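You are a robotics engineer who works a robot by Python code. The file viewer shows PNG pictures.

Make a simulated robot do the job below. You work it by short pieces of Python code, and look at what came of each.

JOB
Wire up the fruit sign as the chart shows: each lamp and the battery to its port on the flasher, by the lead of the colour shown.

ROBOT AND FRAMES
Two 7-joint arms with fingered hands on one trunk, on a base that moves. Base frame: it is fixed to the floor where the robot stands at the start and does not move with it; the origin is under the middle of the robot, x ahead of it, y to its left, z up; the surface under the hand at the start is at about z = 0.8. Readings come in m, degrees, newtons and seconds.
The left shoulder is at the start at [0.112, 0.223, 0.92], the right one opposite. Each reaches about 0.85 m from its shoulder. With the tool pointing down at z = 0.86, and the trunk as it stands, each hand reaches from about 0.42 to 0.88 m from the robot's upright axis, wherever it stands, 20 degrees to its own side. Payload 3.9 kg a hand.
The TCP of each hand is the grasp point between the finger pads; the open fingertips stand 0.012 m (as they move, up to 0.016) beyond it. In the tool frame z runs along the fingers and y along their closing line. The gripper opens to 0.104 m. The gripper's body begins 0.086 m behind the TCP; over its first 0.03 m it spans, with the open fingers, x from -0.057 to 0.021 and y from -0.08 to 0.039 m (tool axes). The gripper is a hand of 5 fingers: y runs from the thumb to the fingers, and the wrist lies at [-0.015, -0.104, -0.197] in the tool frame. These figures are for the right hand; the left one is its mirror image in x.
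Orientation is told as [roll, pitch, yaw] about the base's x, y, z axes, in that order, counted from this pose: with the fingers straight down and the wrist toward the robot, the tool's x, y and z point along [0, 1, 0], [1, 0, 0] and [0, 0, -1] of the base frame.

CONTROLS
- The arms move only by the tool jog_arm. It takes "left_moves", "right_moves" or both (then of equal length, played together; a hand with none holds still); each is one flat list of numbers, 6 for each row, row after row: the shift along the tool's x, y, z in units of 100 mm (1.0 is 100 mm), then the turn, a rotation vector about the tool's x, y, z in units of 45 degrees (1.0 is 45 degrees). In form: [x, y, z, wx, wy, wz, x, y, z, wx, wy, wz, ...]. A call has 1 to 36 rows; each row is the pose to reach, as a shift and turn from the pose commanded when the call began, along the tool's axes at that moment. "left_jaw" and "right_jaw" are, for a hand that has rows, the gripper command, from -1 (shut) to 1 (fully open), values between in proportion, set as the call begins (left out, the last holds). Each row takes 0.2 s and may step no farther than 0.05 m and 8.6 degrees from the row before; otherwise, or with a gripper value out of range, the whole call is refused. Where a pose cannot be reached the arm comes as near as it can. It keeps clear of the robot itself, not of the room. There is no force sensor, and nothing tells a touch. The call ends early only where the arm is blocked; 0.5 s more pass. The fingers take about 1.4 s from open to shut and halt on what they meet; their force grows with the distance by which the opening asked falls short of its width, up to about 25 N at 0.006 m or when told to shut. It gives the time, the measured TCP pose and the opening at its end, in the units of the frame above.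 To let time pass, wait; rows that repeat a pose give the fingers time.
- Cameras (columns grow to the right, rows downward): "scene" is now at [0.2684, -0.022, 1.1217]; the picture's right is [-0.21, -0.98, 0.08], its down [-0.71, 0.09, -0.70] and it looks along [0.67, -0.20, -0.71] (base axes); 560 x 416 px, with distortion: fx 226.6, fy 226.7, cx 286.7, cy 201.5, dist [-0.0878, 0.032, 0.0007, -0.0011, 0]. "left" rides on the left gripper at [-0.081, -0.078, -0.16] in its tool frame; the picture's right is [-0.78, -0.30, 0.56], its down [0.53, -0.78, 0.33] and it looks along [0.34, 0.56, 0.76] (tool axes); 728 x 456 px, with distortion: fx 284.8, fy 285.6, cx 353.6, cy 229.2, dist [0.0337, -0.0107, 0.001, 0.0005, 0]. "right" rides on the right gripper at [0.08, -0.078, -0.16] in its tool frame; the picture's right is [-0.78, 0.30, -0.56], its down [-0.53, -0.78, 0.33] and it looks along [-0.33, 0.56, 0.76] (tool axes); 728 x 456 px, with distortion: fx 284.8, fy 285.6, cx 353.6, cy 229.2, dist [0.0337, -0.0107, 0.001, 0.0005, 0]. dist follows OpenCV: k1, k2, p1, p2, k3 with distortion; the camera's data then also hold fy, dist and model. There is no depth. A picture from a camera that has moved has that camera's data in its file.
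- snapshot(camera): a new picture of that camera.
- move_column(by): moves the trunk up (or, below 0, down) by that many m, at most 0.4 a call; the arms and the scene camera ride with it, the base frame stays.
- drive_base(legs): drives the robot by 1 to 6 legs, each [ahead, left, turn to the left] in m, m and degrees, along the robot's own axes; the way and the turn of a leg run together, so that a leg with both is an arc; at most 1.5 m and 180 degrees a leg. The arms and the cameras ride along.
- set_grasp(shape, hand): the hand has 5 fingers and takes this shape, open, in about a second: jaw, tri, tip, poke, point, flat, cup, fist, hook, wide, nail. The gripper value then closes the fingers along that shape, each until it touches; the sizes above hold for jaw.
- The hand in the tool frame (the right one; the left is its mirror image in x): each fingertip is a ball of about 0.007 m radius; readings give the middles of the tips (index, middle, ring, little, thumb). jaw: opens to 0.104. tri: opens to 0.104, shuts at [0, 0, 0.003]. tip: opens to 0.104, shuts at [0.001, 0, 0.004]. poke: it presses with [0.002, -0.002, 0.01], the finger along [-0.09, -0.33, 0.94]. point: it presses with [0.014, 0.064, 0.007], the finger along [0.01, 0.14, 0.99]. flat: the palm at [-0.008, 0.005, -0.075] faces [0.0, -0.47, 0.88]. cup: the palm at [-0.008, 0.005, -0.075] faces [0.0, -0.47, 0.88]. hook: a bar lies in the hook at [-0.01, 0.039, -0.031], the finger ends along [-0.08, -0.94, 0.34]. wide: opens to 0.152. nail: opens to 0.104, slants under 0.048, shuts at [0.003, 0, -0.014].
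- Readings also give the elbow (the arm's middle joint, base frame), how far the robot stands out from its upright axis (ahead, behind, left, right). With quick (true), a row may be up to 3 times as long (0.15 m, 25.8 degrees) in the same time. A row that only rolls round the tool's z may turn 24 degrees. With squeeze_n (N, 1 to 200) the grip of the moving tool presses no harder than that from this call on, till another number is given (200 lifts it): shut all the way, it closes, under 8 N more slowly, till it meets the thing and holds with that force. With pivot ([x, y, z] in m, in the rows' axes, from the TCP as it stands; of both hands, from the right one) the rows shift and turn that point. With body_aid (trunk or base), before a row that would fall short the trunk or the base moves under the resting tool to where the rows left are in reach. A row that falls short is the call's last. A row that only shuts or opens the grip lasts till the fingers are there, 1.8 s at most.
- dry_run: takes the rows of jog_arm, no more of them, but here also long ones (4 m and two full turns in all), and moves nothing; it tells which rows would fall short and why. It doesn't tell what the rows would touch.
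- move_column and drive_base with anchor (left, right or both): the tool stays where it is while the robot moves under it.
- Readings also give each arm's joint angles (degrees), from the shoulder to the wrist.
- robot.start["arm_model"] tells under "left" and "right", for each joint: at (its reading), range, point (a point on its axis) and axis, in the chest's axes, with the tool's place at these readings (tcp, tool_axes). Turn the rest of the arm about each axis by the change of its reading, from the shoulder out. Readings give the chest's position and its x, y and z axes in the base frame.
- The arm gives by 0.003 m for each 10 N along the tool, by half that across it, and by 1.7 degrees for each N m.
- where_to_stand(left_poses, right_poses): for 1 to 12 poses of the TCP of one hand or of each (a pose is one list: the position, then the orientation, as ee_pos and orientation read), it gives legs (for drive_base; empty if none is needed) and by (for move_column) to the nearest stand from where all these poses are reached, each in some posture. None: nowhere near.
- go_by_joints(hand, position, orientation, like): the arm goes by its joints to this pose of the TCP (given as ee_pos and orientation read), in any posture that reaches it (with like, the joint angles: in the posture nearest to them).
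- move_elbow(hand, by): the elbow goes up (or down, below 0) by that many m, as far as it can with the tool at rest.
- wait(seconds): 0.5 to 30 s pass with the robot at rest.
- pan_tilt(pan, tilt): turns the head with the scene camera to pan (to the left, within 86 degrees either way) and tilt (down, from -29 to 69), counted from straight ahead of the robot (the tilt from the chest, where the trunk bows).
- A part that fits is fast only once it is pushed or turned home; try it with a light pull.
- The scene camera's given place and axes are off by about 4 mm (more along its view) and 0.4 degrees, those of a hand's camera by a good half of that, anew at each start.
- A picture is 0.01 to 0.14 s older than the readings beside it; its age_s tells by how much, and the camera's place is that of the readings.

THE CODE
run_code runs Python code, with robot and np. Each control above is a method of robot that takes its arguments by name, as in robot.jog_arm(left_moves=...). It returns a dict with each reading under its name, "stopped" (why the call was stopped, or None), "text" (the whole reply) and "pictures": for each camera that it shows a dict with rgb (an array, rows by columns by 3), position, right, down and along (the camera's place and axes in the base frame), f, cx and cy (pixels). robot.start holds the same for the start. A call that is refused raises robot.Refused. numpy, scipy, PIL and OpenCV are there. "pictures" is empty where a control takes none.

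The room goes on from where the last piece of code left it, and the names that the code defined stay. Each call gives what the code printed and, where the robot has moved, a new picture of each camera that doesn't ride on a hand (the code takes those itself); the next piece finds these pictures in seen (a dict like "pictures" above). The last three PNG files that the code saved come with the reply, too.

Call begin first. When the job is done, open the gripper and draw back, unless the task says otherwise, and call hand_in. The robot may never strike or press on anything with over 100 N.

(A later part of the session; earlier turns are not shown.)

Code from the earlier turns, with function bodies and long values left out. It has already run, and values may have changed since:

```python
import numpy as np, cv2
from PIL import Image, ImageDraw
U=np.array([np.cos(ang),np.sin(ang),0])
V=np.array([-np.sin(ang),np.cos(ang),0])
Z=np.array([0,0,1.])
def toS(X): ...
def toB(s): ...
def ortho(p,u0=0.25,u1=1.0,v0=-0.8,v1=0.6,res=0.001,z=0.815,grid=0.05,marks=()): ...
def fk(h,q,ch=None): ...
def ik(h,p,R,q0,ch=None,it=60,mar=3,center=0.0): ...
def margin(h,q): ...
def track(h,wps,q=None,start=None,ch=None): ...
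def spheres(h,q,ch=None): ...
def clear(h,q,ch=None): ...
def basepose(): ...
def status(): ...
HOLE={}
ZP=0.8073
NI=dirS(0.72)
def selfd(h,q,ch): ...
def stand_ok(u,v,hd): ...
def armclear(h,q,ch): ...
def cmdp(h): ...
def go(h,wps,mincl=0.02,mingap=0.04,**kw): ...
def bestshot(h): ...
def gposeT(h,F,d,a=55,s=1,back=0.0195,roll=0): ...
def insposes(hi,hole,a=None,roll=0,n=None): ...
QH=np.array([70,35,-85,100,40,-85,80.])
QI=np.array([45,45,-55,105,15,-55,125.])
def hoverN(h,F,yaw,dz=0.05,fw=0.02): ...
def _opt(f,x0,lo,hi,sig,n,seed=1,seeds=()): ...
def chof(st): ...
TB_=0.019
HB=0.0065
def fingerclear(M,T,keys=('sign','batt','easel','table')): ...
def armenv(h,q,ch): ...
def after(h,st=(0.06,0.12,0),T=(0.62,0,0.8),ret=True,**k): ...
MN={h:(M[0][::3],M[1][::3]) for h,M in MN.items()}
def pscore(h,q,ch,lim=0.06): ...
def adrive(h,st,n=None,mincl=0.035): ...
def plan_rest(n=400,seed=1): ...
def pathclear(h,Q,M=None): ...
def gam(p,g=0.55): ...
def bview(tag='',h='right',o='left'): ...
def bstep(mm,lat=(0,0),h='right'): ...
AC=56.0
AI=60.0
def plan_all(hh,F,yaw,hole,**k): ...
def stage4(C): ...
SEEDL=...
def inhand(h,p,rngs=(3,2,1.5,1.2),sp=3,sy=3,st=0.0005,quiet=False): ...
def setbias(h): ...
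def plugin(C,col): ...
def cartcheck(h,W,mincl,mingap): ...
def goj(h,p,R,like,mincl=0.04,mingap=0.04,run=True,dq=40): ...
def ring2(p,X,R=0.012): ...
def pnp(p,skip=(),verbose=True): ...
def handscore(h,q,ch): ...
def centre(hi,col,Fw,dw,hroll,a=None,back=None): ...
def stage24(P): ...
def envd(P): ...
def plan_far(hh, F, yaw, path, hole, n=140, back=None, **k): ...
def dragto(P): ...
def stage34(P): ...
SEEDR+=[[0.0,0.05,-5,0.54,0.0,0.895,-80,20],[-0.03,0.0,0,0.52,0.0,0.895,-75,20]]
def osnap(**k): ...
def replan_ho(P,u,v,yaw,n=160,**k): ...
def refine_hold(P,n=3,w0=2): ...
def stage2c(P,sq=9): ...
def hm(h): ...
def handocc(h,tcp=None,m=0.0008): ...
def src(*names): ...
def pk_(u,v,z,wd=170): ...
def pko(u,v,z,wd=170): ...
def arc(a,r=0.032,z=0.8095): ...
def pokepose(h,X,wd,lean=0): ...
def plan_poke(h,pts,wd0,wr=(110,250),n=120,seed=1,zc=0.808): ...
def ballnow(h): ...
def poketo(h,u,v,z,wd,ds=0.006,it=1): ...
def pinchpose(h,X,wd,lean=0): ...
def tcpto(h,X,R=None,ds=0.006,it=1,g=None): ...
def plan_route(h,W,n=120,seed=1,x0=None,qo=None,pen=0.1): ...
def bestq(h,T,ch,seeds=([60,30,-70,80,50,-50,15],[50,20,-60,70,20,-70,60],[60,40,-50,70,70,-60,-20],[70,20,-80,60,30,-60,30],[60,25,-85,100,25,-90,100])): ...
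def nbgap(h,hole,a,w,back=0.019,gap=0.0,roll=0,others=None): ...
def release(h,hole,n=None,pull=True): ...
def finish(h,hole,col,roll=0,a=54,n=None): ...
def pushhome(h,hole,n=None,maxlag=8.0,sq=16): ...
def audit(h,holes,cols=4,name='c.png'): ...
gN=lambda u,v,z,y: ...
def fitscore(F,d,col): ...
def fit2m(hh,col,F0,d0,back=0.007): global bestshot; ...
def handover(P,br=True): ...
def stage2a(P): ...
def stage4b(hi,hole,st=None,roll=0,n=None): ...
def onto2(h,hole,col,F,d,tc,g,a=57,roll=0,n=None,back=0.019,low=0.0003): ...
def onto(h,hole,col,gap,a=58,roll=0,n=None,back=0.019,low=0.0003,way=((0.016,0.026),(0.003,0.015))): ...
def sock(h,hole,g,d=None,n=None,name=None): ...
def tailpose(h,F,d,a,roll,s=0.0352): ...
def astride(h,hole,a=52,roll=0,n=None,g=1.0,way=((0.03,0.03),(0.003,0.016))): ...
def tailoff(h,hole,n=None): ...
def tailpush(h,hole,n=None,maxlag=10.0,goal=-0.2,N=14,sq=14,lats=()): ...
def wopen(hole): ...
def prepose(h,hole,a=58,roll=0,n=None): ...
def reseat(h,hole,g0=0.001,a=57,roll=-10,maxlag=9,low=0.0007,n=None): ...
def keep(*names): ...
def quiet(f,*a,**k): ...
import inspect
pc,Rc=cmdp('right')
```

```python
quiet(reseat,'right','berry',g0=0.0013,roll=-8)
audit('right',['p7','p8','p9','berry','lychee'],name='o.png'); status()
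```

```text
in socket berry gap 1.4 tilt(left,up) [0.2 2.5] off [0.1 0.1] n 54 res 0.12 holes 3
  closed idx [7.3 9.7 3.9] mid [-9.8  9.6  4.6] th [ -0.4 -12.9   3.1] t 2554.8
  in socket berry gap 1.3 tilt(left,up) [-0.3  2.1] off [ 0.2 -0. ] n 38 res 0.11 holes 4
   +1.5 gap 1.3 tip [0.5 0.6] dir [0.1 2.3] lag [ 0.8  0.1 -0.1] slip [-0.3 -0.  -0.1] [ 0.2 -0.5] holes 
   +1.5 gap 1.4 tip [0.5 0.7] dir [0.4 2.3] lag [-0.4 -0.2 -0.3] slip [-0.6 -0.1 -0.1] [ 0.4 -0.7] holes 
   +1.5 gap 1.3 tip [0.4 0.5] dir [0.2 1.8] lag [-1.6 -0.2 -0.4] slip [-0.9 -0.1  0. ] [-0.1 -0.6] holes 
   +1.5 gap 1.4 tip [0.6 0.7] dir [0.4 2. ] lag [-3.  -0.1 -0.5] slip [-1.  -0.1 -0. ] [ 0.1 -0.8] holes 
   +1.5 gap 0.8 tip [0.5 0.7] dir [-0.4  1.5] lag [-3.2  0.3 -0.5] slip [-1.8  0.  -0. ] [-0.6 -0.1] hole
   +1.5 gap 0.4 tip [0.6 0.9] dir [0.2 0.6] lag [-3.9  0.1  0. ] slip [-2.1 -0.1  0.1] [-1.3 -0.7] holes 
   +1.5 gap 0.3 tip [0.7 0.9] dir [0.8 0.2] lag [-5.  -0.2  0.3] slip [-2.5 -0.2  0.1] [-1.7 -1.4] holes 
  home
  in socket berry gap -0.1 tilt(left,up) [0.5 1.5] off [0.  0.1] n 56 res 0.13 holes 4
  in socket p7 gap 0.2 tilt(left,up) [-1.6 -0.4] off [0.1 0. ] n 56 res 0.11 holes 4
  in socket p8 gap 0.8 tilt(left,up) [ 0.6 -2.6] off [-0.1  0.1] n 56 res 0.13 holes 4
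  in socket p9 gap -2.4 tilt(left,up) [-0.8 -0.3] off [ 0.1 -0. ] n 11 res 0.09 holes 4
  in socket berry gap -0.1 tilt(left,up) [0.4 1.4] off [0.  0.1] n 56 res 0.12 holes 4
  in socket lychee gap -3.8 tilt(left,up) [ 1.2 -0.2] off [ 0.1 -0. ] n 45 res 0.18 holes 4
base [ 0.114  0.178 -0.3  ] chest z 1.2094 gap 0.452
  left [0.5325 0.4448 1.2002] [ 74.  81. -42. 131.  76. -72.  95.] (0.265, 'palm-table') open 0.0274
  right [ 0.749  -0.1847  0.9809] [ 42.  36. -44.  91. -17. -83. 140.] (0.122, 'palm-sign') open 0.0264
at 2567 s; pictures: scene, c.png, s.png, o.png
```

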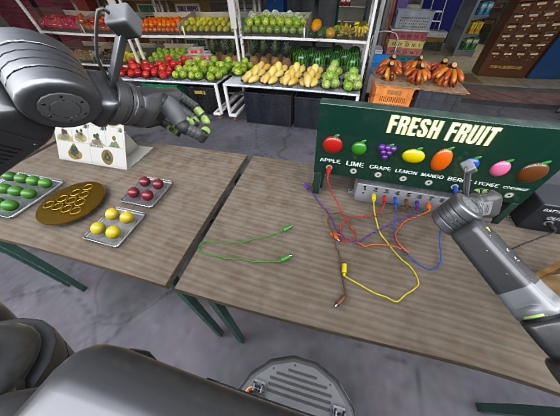

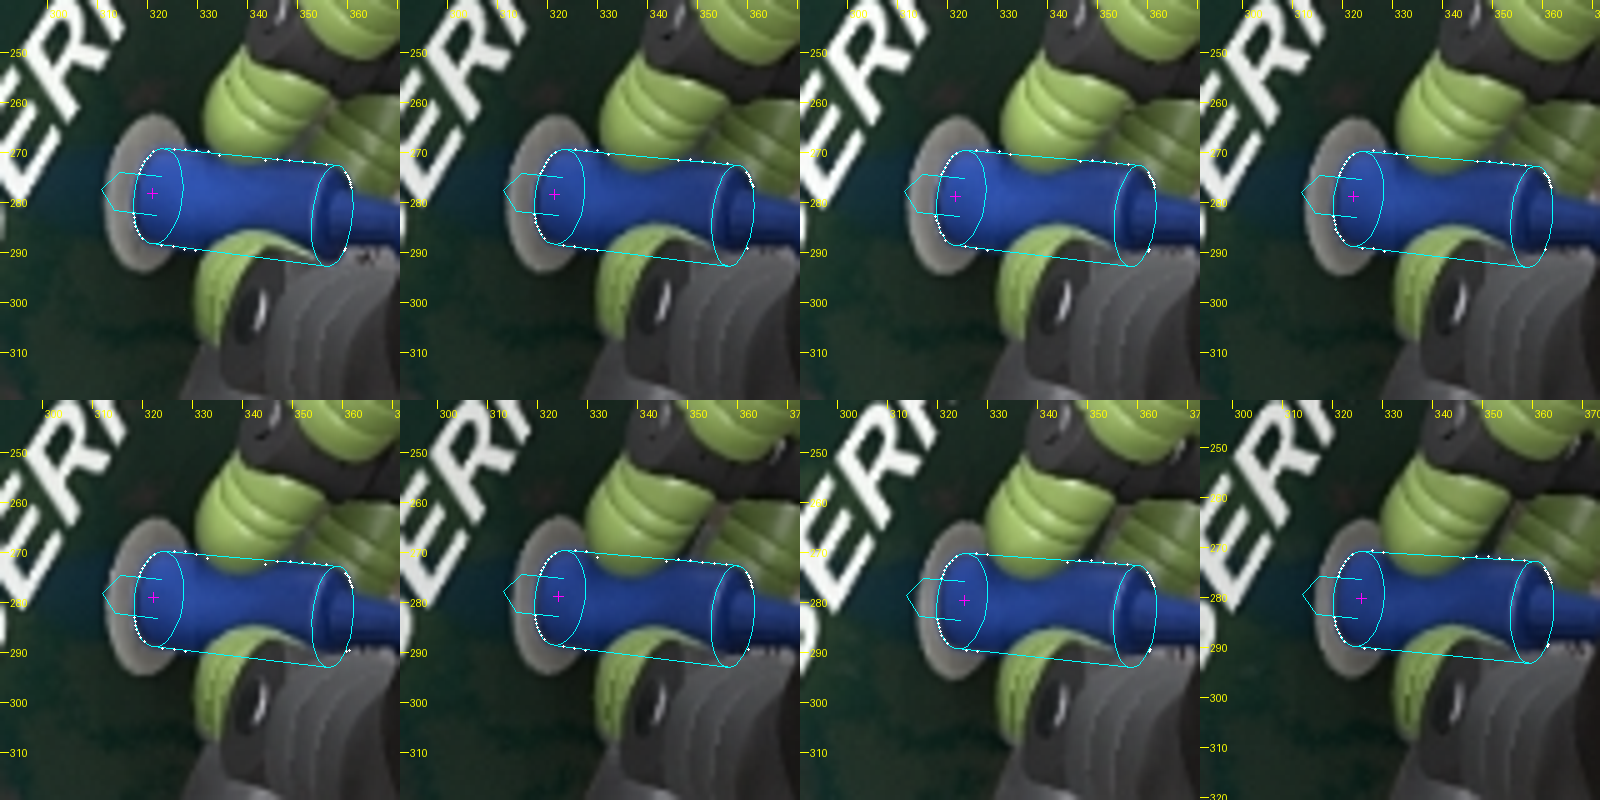

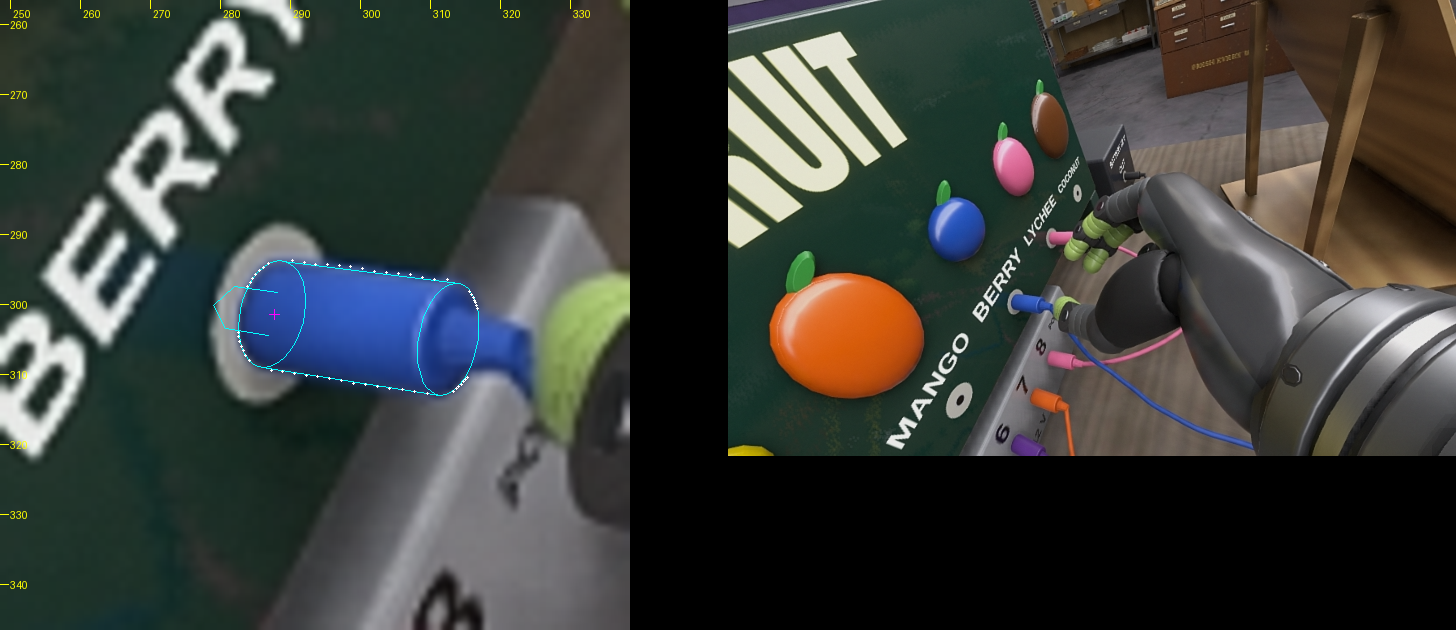

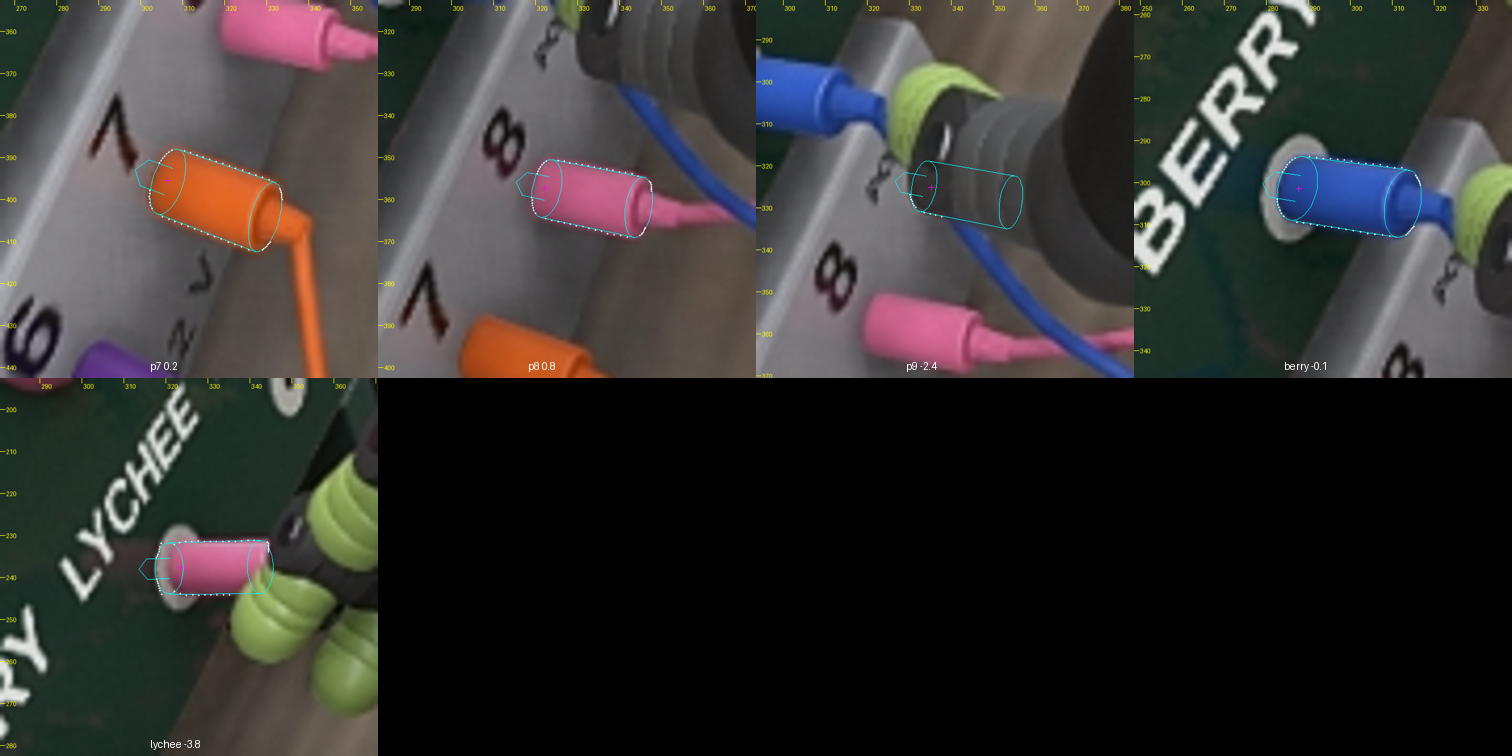

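```python
for n in ['after','plan_all','stage1','stage2c','stage3','stage4','stage4b','halfin']:
    src(n)
```

```text
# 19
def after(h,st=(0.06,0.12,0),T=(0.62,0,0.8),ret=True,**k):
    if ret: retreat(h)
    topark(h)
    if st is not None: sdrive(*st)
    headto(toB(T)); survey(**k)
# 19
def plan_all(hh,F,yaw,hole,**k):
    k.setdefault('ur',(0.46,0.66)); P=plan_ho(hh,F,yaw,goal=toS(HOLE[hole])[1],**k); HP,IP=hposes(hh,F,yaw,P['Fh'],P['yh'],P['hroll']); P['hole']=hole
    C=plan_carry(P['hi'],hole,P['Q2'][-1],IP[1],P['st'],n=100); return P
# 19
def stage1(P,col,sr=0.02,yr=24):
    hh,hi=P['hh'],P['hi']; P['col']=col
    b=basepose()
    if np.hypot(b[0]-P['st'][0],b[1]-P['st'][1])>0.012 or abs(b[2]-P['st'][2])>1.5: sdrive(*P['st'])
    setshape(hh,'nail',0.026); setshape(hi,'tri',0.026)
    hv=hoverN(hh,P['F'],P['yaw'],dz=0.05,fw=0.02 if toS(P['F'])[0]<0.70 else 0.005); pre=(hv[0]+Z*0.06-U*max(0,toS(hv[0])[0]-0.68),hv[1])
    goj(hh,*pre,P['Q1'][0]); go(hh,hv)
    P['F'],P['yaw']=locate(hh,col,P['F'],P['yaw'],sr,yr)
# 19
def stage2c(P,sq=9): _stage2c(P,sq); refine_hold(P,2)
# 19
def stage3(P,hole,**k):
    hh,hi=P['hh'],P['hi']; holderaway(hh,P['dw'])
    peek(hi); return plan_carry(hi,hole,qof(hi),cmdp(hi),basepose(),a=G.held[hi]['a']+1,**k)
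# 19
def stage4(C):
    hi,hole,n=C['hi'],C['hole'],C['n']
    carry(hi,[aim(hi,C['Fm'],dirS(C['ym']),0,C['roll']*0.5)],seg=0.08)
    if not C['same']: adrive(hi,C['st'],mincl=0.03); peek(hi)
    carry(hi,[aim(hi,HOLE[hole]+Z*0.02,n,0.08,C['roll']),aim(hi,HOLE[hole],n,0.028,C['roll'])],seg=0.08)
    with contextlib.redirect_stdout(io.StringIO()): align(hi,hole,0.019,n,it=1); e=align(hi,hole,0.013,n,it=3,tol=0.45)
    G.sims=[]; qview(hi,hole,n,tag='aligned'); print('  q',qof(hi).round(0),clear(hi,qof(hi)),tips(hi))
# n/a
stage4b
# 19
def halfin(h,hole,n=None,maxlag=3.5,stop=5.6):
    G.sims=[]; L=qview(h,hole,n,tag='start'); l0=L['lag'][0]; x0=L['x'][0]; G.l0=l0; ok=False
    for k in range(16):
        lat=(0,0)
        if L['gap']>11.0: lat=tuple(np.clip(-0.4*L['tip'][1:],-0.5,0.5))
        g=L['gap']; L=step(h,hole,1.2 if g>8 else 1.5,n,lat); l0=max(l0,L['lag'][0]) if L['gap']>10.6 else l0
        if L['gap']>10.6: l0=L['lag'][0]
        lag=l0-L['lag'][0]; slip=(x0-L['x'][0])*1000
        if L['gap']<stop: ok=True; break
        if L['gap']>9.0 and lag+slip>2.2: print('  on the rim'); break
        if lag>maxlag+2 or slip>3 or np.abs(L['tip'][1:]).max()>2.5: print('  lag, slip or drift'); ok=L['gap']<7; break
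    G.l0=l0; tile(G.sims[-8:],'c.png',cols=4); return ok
at 2567 s; pictures: none, as the robot has not moved
```

```python
for n in ['survey','plan_ho','plan_far','plan_carry']:
    src(n)
```

```text
# 17
# 17
# 19
# 17
(hi, hole, st=None, roll=0, n=None)
at 2567 s; pictures: none, as the robot has not moved
```

```python
after('right',st=None,T=(0.62,0.12,0.8),u0=0.36,u1=0.86,v0=-0.30,v1=0.60,res=0.0007); status()
```

```text
reach right [ 58.  78. -25. 130.  74. -77.  93.] ((0.081, 'easel'), 0.45, 12) elbow off 0.018
    at [ 0.532 -0.094  1.201] [ 57.  78. -24. 131.  74. -76.  93.] t 2573.4
base [ 0.114  0.178 -0.3  ] chest z 1.2116 gap 0.469
  left [0.5315 0.4446 1.2006] [ 74.  82. -42. 131.  76. -72.  95.] (0.266, 'palm-table') open 0.0274
  right [ 0.532  -0.0946  1.2006] [ 57.  78. -24. 131.  74. -76.  93.] (0.19, 'palm-easel') open 0.0266
at 2575 s; pictures: scene, o.png
```

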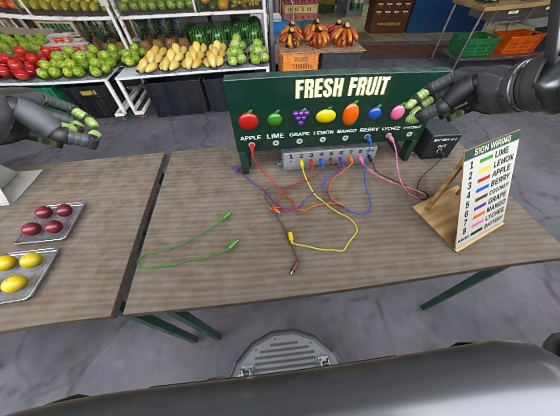

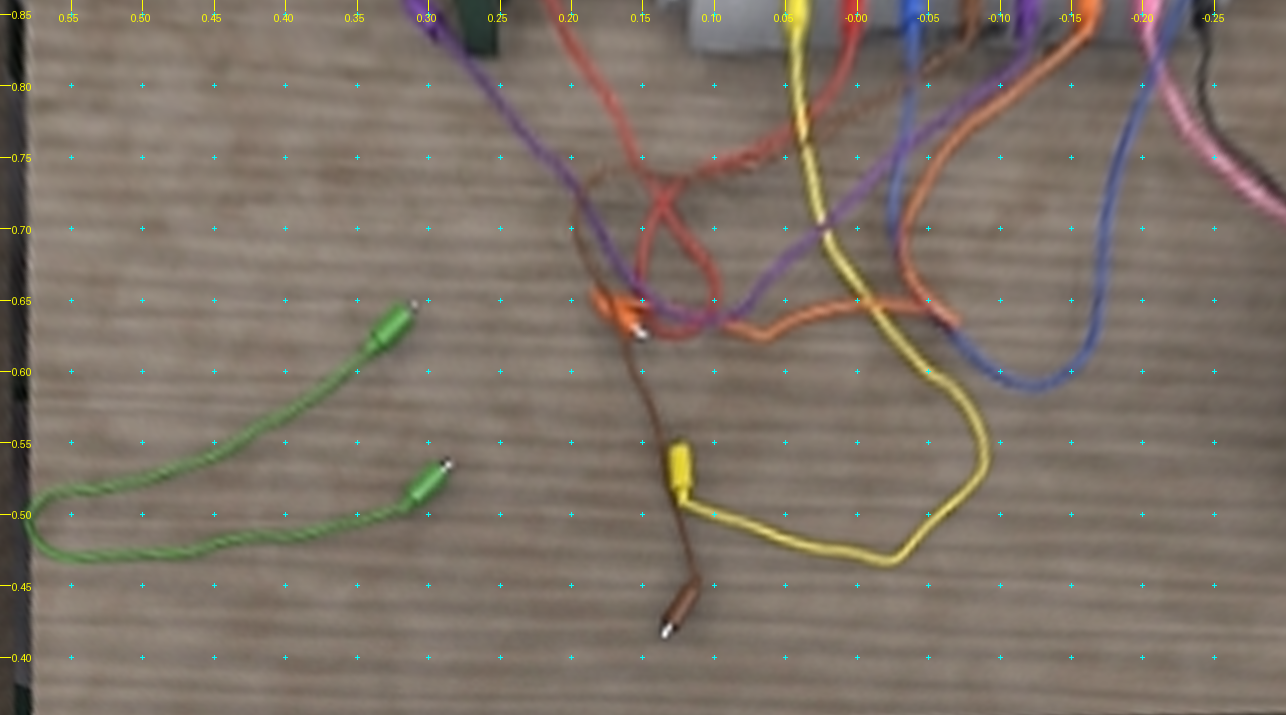

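```python
for n in ['hoverN','gposeN','hposes','peek','ortho','bestshot','locate','pickN','bring','dragto']:
    src(n)
```

```text
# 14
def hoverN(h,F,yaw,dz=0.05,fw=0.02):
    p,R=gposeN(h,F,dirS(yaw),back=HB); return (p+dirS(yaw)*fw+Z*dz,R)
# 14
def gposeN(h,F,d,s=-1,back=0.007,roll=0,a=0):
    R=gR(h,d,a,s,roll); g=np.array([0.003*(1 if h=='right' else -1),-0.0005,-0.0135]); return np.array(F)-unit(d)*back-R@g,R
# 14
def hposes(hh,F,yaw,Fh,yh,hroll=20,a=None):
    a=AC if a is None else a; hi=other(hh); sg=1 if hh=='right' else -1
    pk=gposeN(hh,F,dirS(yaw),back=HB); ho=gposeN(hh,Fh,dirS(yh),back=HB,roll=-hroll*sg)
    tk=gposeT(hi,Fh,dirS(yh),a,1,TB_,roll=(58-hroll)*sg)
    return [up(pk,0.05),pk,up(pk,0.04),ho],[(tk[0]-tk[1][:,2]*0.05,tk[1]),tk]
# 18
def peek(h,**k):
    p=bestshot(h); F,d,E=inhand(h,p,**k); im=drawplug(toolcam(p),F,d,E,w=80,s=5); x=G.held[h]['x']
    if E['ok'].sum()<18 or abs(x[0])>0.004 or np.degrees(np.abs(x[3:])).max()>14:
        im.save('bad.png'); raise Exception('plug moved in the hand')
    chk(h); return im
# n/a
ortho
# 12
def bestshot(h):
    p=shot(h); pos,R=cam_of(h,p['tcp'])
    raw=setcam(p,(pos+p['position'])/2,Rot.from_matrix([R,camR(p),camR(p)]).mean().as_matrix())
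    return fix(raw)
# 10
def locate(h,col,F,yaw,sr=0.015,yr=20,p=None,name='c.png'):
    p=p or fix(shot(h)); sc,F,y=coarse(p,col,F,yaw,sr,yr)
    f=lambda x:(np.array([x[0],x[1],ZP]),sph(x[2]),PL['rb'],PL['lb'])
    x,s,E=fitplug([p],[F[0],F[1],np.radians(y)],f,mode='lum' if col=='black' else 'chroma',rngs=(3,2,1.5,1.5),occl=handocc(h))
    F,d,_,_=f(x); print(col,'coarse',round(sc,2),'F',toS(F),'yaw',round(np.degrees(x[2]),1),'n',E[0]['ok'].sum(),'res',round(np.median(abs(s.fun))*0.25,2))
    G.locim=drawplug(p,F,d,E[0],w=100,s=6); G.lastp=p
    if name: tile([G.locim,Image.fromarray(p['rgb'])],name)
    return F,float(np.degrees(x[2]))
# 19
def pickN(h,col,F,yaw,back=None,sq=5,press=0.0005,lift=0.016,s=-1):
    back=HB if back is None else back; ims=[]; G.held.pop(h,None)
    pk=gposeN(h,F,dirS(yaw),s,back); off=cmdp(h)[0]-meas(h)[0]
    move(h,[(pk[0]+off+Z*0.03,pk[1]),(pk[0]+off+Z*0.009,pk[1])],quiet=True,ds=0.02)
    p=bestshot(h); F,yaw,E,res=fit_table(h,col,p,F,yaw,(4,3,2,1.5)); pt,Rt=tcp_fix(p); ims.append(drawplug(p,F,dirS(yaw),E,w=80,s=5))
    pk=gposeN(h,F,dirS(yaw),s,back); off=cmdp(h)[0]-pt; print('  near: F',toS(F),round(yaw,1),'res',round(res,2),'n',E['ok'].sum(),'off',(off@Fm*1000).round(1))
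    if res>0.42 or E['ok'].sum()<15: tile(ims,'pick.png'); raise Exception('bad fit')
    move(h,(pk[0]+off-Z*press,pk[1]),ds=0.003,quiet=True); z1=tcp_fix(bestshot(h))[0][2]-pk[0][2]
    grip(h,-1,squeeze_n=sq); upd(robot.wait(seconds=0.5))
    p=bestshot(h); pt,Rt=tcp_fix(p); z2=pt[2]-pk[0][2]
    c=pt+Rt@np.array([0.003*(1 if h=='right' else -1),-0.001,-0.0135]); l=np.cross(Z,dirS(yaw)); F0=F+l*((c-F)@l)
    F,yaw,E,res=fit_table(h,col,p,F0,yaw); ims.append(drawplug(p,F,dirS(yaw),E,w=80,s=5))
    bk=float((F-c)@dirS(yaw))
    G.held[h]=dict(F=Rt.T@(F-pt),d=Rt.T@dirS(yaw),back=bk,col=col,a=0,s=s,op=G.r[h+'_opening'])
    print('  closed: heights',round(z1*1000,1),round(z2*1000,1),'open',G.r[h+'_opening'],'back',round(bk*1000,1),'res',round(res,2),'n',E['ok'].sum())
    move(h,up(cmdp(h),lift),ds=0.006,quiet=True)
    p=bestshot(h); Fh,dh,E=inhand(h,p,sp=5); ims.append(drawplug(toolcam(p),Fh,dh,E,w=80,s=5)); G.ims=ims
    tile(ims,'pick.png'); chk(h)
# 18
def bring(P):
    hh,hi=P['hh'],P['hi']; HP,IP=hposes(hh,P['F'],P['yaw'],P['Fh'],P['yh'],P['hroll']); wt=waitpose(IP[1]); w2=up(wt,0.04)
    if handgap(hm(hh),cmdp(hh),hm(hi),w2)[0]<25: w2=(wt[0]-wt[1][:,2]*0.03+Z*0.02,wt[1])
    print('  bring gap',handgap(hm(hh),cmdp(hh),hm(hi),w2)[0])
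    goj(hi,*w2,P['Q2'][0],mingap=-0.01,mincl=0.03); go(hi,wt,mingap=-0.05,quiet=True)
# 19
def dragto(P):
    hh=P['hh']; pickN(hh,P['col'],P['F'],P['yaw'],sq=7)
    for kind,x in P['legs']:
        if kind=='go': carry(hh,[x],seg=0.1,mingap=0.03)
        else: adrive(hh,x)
at 2575 s; pictures: none, as the robot has not moved
```

```python
src('goj'); src('go'); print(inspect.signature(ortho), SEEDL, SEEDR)
hv=hoverN('left',toB([0.66,0.17,ZP]),80,dz=0.15)
q,er=ik('left',*hv,np.array([65,15,-85,70,35,-80,90.]),chof(basepose()),it=60,center=0.0,mar=6); print(q.round(0),er,clear('left',q))
```

```text
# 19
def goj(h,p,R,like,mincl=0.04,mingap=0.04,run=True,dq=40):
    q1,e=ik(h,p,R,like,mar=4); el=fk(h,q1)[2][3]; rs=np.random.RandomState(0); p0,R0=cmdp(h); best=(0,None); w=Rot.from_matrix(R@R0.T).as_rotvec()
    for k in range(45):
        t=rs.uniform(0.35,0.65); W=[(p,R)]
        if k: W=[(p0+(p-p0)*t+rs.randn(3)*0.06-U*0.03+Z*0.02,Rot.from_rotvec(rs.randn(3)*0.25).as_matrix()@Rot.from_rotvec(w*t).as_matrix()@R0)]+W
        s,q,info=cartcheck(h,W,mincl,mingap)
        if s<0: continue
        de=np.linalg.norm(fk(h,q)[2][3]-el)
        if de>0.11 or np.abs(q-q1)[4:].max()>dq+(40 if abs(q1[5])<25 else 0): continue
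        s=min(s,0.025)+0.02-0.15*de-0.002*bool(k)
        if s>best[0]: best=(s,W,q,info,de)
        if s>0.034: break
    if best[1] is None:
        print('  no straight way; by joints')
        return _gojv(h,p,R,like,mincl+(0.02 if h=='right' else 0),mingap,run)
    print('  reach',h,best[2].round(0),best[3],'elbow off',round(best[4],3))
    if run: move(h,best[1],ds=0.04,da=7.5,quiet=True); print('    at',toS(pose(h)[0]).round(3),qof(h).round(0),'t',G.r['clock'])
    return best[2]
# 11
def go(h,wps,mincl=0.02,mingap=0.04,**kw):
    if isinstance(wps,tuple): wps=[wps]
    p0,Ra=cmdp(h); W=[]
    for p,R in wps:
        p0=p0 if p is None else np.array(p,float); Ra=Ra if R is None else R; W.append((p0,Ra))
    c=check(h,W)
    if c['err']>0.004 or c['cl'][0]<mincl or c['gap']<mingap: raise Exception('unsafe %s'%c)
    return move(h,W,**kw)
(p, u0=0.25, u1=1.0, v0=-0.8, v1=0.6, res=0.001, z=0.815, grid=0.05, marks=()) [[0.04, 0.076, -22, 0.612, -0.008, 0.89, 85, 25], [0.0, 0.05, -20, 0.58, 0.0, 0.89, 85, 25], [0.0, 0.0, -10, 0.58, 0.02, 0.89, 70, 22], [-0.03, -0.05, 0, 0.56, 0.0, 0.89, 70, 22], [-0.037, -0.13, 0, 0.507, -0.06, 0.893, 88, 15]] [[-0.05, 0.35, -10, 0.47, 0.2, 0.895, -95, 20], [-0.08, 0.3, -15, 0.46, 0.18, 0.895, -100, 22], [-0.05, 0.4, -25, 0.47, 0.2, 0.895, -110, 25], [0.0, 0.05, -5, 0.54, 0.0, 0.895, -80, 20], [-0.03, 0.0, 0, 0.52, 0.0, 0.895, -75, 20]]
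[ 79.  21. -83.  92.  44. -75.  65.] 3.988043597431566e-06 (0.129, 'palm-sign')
at 2575 s; pictures: none, as the robot has not moved
```

```python
goj('left',*hv,q)
p=bestshot('left')
ortho(p,u0=0.50,u1=0.90,v0=-0.15,v1=0.38,res=0.0004,z=0.805).save('o.png')
Image.fromarray(p['rgb']).resize((1456,912),Image.LANCZOS).save('l.png')
```

```text
reach left [ 73.  19. -78.  88.  42. -75.  60.] ((0.0861, 'sign'), 0.175, 13) elbow off 0.02
    at [0.665 0.186 0.945] [ 74.  19. -78.  89.  42. -76.  60.] t 2578.3
at 2578 s; pictures: scene, o.png, l.png
```

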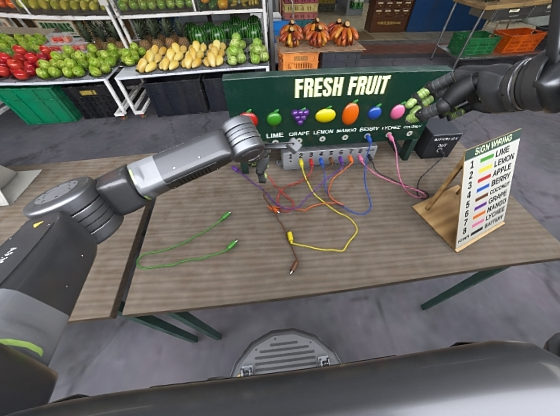

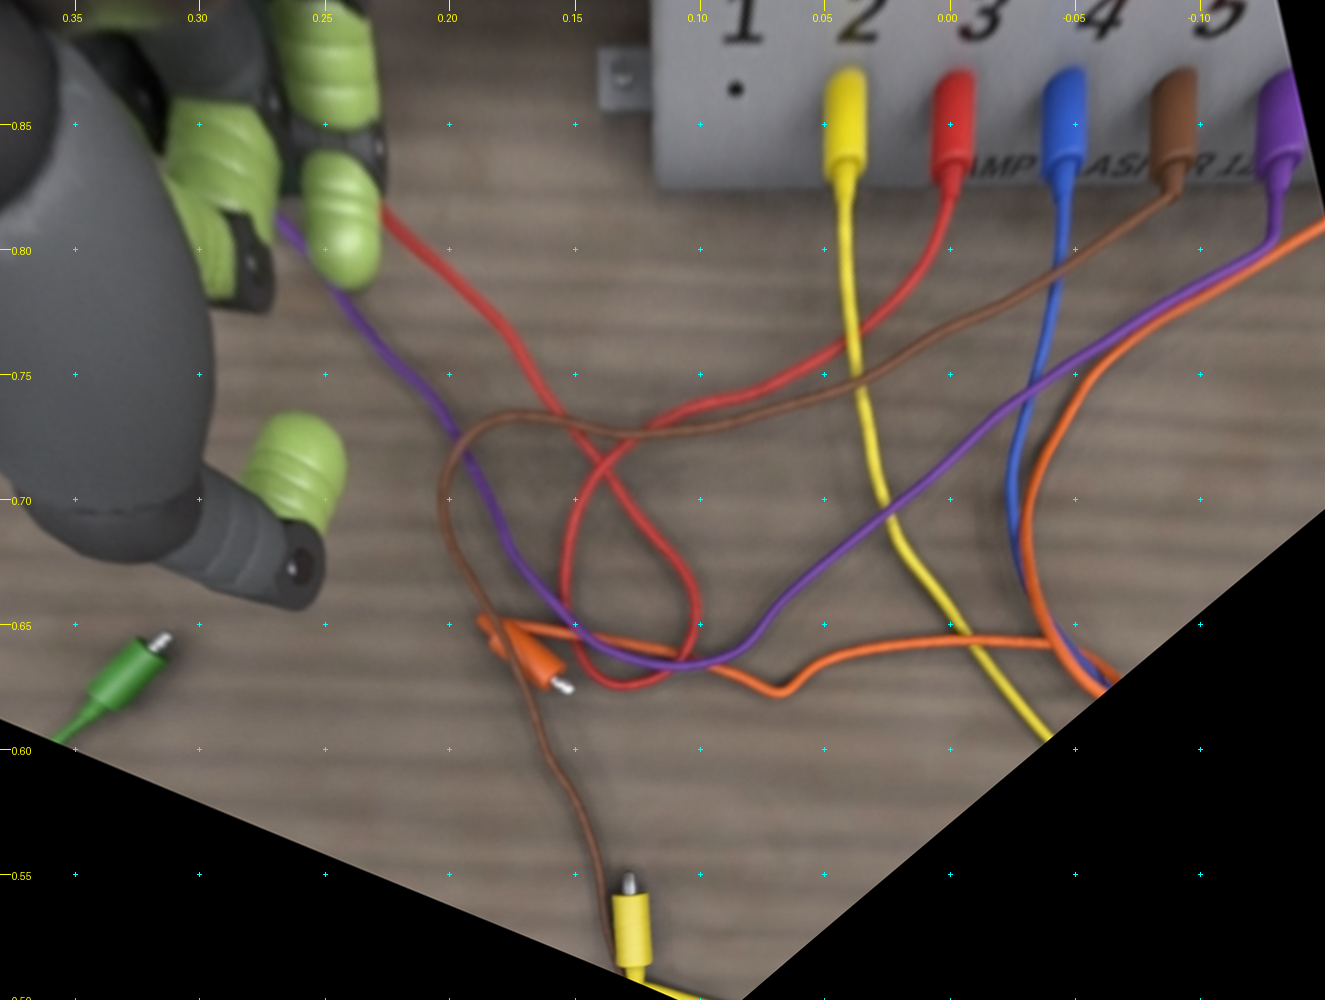

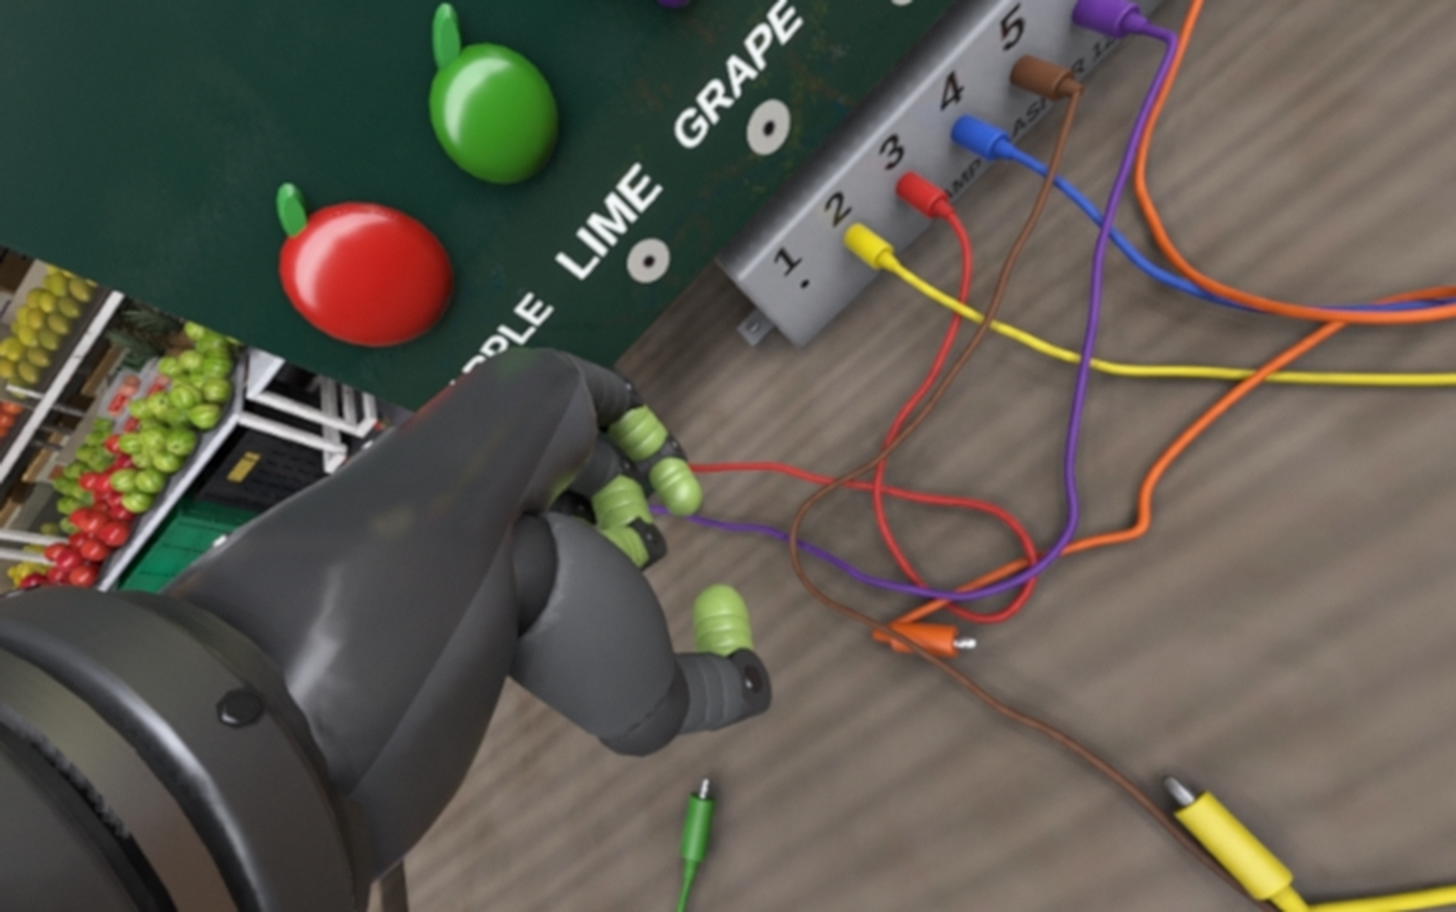

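```python
import time; t=time.time()
Fb=toB([0.423,0.131,ZP])
P=plan_all('left',Fb,150,'coconut',seeds=SEEDL+[[-0.1,-0.05,10,0.48,0.08,0.89,100,20],[-0.1,-0.1,20,0.47,0.1,0.89,110,20],[-0.12,0.0,25,0.47,0.1,0.89,110,20]],n=220)
print(time.time()-t)
```

```text
handover stand [-0.08  -0.079 18.673] at [0.46  0.128 0.9  ] yaw 132 hroll 18 score 0.87
     left [ 71.   8. -88.  75.  34. -96. 110.] (0.109, 'palm-table')
     left [ 67.   6. -90.  69.  31. -90. 111.] (0.059, 'palm-table')
     left [ 70.   8. -88.  74.  33. -95. 110.] (0.099, 'palm-table')
     left [ 76.   8. -79.  63.  53. -85.  78.] (0.145, 'palm-table')
     right [ 43.  24. -38.  59. -43.  50. 120.] (0.076, 'fore-easel')
     right [ 43.  15. -39.  53. -44.  47. 115.] (0.064, 'wrist-table')
carry: stand [-0.06  -0.053 19.615] roll 0 mid [ 0.666 -0.163  0.916] 3 score -0.27
     right [ 36. -11.   5.  72. -68. -66. 132.] (0.123, 'palm-easel')
     right [ 30. -10.   7.  82. -65. -65. 127.] (0.123, 'palm-easel')
     right [ 41.   9.  19.  70. -48. -56. 115.] (0.009, 'wrist-easel')
     right [ 61.  15.  13.  29. -61. -44. 139.] (0.013, 'fore-easel')
18.79295802116394
at 2578 s; pictures: none, as the robot has not moved
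```

```python
for n in ['insposes','simcarry','evalstand','pscore','stand_ok','_opt','gposeT','gR','adrive','carry','aim','clear']:
    src(n)
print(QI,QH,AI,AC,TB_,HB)
```

```text
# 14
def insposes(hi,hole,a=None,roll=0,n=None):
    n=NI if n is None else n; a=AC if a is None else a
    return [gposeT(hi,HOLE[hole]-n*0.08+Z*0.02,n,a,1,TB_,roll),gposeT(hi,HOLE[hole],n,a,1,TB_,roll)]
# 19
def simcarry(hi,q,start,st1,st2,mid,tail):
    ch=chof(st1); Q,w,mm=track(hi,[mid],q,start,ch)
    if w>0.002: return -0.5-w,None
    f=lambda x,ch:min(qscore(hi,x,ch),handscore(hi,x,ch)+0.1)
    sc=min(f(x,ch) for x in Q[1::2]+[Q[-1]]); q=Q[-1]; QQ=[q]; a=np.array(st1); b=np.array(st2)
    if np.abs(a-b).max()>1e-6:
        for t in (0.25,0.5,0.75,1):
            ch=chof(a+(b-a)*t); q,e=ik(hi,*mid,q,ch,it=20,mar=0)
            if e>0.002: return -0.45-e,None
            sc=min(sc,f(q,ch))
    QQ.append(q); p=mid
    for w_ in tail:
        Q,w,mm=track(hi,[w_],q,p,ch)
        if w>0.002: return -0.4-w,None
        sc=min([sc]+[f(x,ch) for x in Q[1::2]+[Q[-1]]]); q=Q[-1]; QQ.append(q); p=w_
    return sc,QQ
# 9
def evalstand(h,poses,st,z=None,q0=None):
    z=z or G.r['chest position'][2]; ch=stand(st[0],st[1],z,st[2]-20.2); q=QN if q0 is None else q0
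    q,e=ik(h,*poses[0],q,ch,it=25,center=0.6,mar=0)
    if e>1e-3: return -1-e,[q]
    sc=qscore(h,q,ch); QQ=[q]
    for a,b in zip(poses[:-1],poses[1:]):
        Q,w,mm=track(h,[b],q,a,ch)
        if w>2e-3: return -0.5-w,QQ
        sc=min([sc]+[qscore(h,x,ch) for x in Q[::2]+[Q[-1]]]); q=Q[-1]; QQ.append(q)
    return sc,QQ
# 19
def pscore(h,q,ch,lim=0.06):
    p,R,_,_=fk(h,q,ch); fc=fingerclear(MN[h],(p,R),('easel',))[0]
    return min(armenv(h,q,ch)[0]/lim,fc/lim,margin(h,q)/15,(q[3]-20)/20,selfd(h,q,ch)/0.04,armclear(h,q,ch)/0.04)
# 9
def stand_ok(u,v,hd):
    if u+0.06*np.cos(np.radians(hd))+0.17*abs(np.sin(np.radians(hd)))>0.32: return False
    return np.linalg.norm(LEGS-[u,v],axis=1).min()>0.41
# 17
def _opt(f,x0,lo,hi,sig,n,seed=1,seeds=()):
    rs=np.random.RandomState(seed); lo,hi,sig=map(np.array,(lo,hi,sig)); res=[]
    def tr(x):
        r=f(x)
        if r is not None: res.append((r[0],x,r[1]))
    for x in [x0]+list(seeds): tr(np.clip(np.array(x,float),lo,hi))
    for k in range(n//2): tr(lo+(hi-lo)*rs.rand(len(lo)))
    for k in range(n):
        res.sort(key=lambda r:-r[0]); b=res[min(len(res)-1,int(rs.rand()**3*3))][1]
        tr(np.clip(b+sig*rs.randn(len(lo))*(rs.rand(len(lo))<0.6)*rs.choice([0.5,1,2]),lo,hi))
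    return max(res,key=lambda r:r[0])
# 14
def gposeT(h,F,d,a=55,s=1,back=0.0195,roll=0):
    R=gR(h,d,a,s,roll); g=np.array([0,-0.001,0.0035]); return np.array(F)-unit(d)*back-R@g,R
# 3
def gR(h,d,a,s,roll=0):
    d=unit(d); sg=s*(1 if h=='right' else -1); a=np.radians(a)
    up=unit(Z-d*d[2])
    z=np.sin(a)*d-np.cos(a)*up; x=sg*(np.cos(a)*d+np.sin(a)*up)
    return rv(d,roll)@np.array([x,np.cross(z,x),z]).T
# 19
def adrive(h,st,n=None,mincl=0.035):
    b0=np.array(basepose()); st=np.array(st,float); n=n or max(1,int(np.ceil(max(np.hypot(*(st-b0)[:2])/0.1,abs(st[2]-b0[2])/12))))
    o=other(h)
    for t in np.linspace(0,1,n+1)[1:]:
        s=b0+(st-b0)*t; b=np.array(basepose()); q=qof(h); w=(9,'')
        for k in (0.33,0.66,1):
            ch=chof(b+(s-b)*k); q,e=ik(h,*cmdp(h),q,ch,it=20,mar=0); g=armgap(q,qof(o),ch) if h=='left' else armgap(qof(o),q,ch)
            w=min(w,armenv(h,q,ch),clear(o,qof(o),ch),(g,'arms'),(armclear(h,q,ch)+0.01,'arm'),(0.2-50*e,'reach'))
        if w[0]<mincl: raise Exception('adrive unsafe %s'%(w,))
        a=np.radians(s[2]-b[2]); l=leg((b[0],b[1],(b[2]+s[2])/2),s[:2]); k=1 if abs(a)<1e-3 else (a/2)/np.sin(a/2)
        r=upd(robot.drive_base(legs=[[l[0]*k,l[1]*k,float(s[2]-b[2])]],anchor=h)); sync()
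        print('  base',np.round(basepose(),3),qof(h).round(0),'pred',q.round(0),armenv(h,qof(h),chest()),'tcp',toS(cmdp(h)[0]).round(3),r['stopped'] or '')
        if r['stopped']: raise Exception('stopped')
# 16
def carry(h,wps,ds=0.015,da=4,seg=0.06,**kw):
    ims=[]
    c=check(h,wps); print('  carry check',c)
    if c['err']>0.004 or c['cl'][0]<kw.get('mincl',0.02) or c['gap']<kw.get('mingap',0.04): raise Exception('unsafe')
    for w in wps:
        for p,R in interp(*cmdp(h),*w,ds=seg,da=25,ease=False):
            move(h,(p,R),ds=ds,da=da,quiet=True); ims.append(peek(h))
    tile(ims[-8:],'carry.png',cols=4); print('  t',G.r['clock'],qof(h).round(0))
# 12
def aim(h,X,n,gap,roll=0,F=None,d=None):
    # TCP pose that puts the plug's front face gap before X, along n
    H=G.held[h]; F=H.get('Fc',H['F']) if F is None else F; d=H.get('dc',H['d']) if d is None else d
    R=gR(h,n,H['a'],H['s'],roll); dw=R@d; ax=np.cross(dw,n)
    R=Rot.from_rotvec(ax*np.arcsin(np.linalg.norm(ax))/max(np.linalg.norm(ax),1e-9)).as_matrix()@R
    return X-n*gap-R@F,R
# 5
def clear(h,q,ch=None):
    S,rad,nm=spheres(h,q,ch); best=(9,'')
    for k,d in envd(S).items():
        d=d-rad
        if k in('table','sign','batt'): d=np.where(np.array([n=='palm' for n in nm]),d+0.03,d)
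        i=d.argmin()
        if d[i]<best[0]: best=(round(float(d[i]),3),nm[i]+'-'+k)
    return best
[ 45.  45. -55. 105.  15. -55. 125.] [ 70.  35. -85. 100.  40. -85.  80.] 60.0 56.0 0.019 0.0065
at 2578 s; pictures: none, as the robot has not moved
```

```python
t=time.time()
def fco(x):
    if not stand_ok(*x[:3]): return None
    IP=insposes('right','coconut',60,x[3]); ch=chof(x[:3])
    q,e=ik('right',*IP[1],np.array([45,x[4],x[5],90,x[6],-70,x[7]]),ch,it=40,center=0.0,mar=6)
    if e>1e-3: return -2-e,None
    Q,w,mm=track('right',[IP[0]],q,IP[1],ch)
    if w>0.002: return -1-w,None
    return min(pscore('right',q,ch),pscore('right',Q[-1],ch),1.2)-0.002*abs(x[3]),(q,Q[-1])
for seed in (1,2,3):
    sc,x,r=_opt(fco,[0.1,-0.05,0,0,30,-45,-20,140],[-0.1,-0.42,-45,-15,-10,-100,-90,60],[0.26,0.45,45,25,80,30,40,170],[0.025,0.04,6,5,8,10,15,15],200,seed=seed,seeds=[[0.114,0.1,0,0,30,-45,-20,140],[0.2,0.0,-20,0,30,-45,-20,140]])
    ch=chof(x[:3]); print(round(sc,2),x[:4].round(3),r[0].round(0),armenv('right',r[0],ch),r[1].round(0),armenv('right',r[1],ch),fingerclear(MN['right'],fk('right',r[1],ch)[:2],('easel',)))
print(time.time()-t)
```

```text
0.34 [  0.127  -0.007  45.    -13.507] [ -5.  13.  50. 109. -38. -58. 111.] (0.037, 'palm-sign') [-14.   5.  53. 125. -34. -61. 108.] (0.022, 'palm-easel') (0.0233, 'easel')
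0.34 [  0.097   0.131  30.963 -13.444] [ -3.  37.  34.  86. -27. -52. 123.] (0.037, 'palm-sign') [-17.  31.  43. 105. -22. -57. 120.] (0.022, 'palm-easel') (0.0233, 'easel')
0.34 [  0.108   0.184  -9.814 -13.148] [ 55.  18. -27.  39. -38. -37. 136.] (0.037, 'palm-sign') [ 38.  29. -22.  73. -25. -50. 124.] (0.022, 'palm-easel') (0.0232, 'easel')
9.792539358139038
at 2578 s; pictures: none, as the robot has not moved
```

```python
src('armenv'); src('envd'); src('fingerclear'); src('spheres')
def envs(h,q,ch):
    S,rad,nm=spheres(h,q,ch); out={}
    for k,d in envd(S).items():
        d=d-rad; i=d.argmin()
        if d[i]<0.09: out[k]=(round(float(d[i]),3),nm[i])
    return out
def cocoposes(a,roll):
    X=HOLE['coconut']; L=np.cross(Z,NI)
    return [gposeT('right',X-NI*g+L*l+Z*z,NI,a,1,TB_,roll) for g,l,z in ((0,0,0),(0.028,0,0),(0.032,0.02,0.02),(0.04,0.08,0.04),(0.07,0.18,0.04))]
def fco(x,a=60):
    if not stand_ok(*x[:3]): return None
    IP=cocoposes(a,x[3]); ch=chof(x[:3])
    q,e=ik('right',*IP[0],np.array([45,x[4],x[5],90,x[6],-70,x[7]]),ch,it=40,center=0.0,mar=6)
    if e>1e-3: return -2-e,None
    QQ=[q]
    for a_,b_ in zip(IP[:-1],IP[1:]):
        Q,w,mm=track('right',[b_],QQ[-1],a_,ch)
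        if w>0.002: return -1-w,None
        QQ.append(Q[-1])
    s=9
    for q in QQ:
        E=envs('right',q,ch); s=min(s,E.get('easel',(0.09,))[0]/0.06,E.get('sign',(0.09,))[0]/0.03,margin('right',q)/15,(q[3]-25)/30,selfd('right',q,ch)/0.04,armclear('right',q,ch)/0.04,abs(q[5])/30)
    return min(s,1.2)-0.002*abs(x[3])-0.001*abs(x[2]),QQ
for seed in (1,2):
    sc,x,r=_opt(fco,[0.13,0.17,-5,-5,20,-27,-30,136],[-0.1,-0.42,-30,-15,-10,-100,-90,60],[0.26,0.45,30,25,80,30,40,170],[0.025,0.04,6,5,8,10,15,15],200,seed=seed,seeds=[[0.114,0.1,0,0,30,-45,-20,140],[0.2,0.0,-20,0,30,-45,-20,140]])
    ch=chof(x[:3]); print(round(sc,2),x[:4].round(3))
    for q in r: print('   ',q.round(0),envs('right',q,ch))
```

```text
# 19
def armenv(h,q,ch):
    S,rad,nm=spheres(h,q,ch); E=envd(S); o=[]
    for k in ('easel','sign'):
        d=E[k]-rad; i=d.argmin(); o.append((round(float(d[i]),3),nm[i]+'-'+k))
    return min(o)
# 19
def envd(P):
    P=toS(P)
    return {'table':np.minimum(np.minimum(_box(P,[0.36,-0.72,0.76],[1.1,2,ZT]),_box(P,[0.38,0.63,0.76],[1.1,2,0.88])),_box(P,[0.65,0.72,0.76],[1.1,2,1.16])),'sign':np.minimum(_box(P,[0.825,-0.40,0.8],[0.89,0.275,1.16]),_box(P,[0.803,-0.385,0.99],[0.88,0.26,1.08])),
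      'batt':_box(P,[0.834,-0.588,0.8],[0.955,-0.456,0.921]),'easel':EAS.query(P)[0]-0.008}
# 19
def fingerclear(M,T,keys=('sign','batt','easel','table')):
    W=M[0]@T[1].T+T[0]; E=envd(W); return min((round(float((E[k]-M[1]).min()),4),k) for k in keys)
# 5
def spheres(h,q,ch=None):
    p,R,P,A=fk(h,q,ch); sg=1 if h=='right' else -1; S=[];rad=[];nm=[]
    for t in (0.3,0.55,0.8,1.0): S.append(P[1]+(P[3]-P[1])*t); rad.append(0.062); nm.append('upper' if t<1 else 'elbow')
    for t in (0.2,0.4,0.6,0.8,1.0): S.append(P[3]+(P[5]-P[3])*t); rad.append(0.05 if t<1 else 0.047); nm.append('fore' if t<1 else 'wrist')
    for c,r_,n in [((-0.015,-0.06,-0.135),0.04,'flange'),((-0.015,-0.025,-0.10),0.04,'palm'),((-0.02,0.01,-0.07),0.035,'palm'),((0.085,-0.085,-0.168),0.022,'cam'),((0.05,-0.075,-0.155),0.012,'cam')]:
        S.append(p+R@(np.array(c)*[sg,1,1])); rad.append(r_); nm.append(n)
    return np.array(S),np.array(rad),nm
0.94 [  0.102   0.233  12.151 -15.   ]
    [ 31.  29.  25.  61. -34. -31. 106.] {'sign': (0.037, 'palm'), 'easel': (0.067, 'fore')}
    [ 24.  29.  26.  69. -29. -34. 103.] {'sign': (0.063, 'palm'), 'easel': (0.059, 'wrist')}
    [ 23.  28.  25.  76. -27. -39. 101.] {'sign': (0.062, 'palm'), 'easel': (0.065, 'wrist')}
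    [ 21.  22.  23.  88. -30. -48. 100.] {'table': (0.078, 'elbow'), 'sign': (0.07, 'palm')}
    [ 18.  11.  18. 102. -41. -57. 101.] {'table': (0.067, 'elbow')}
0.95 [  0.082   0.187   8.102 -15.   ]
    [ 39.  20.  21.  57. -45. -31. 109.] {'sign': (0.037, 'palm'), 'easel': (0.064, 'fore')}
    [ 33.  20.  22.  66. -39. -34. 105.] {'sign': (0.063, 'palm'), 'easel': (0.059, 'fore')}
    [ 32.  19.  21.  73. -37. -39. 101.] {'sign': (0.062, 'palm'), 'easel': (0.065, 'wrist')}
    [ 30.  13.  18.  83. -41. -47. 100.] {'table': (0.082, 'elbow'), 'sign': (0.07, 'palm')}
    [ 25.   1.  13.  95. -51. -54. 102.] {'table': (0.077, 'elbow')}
at 2578 s; pictures: none, as the robot has not moved
```

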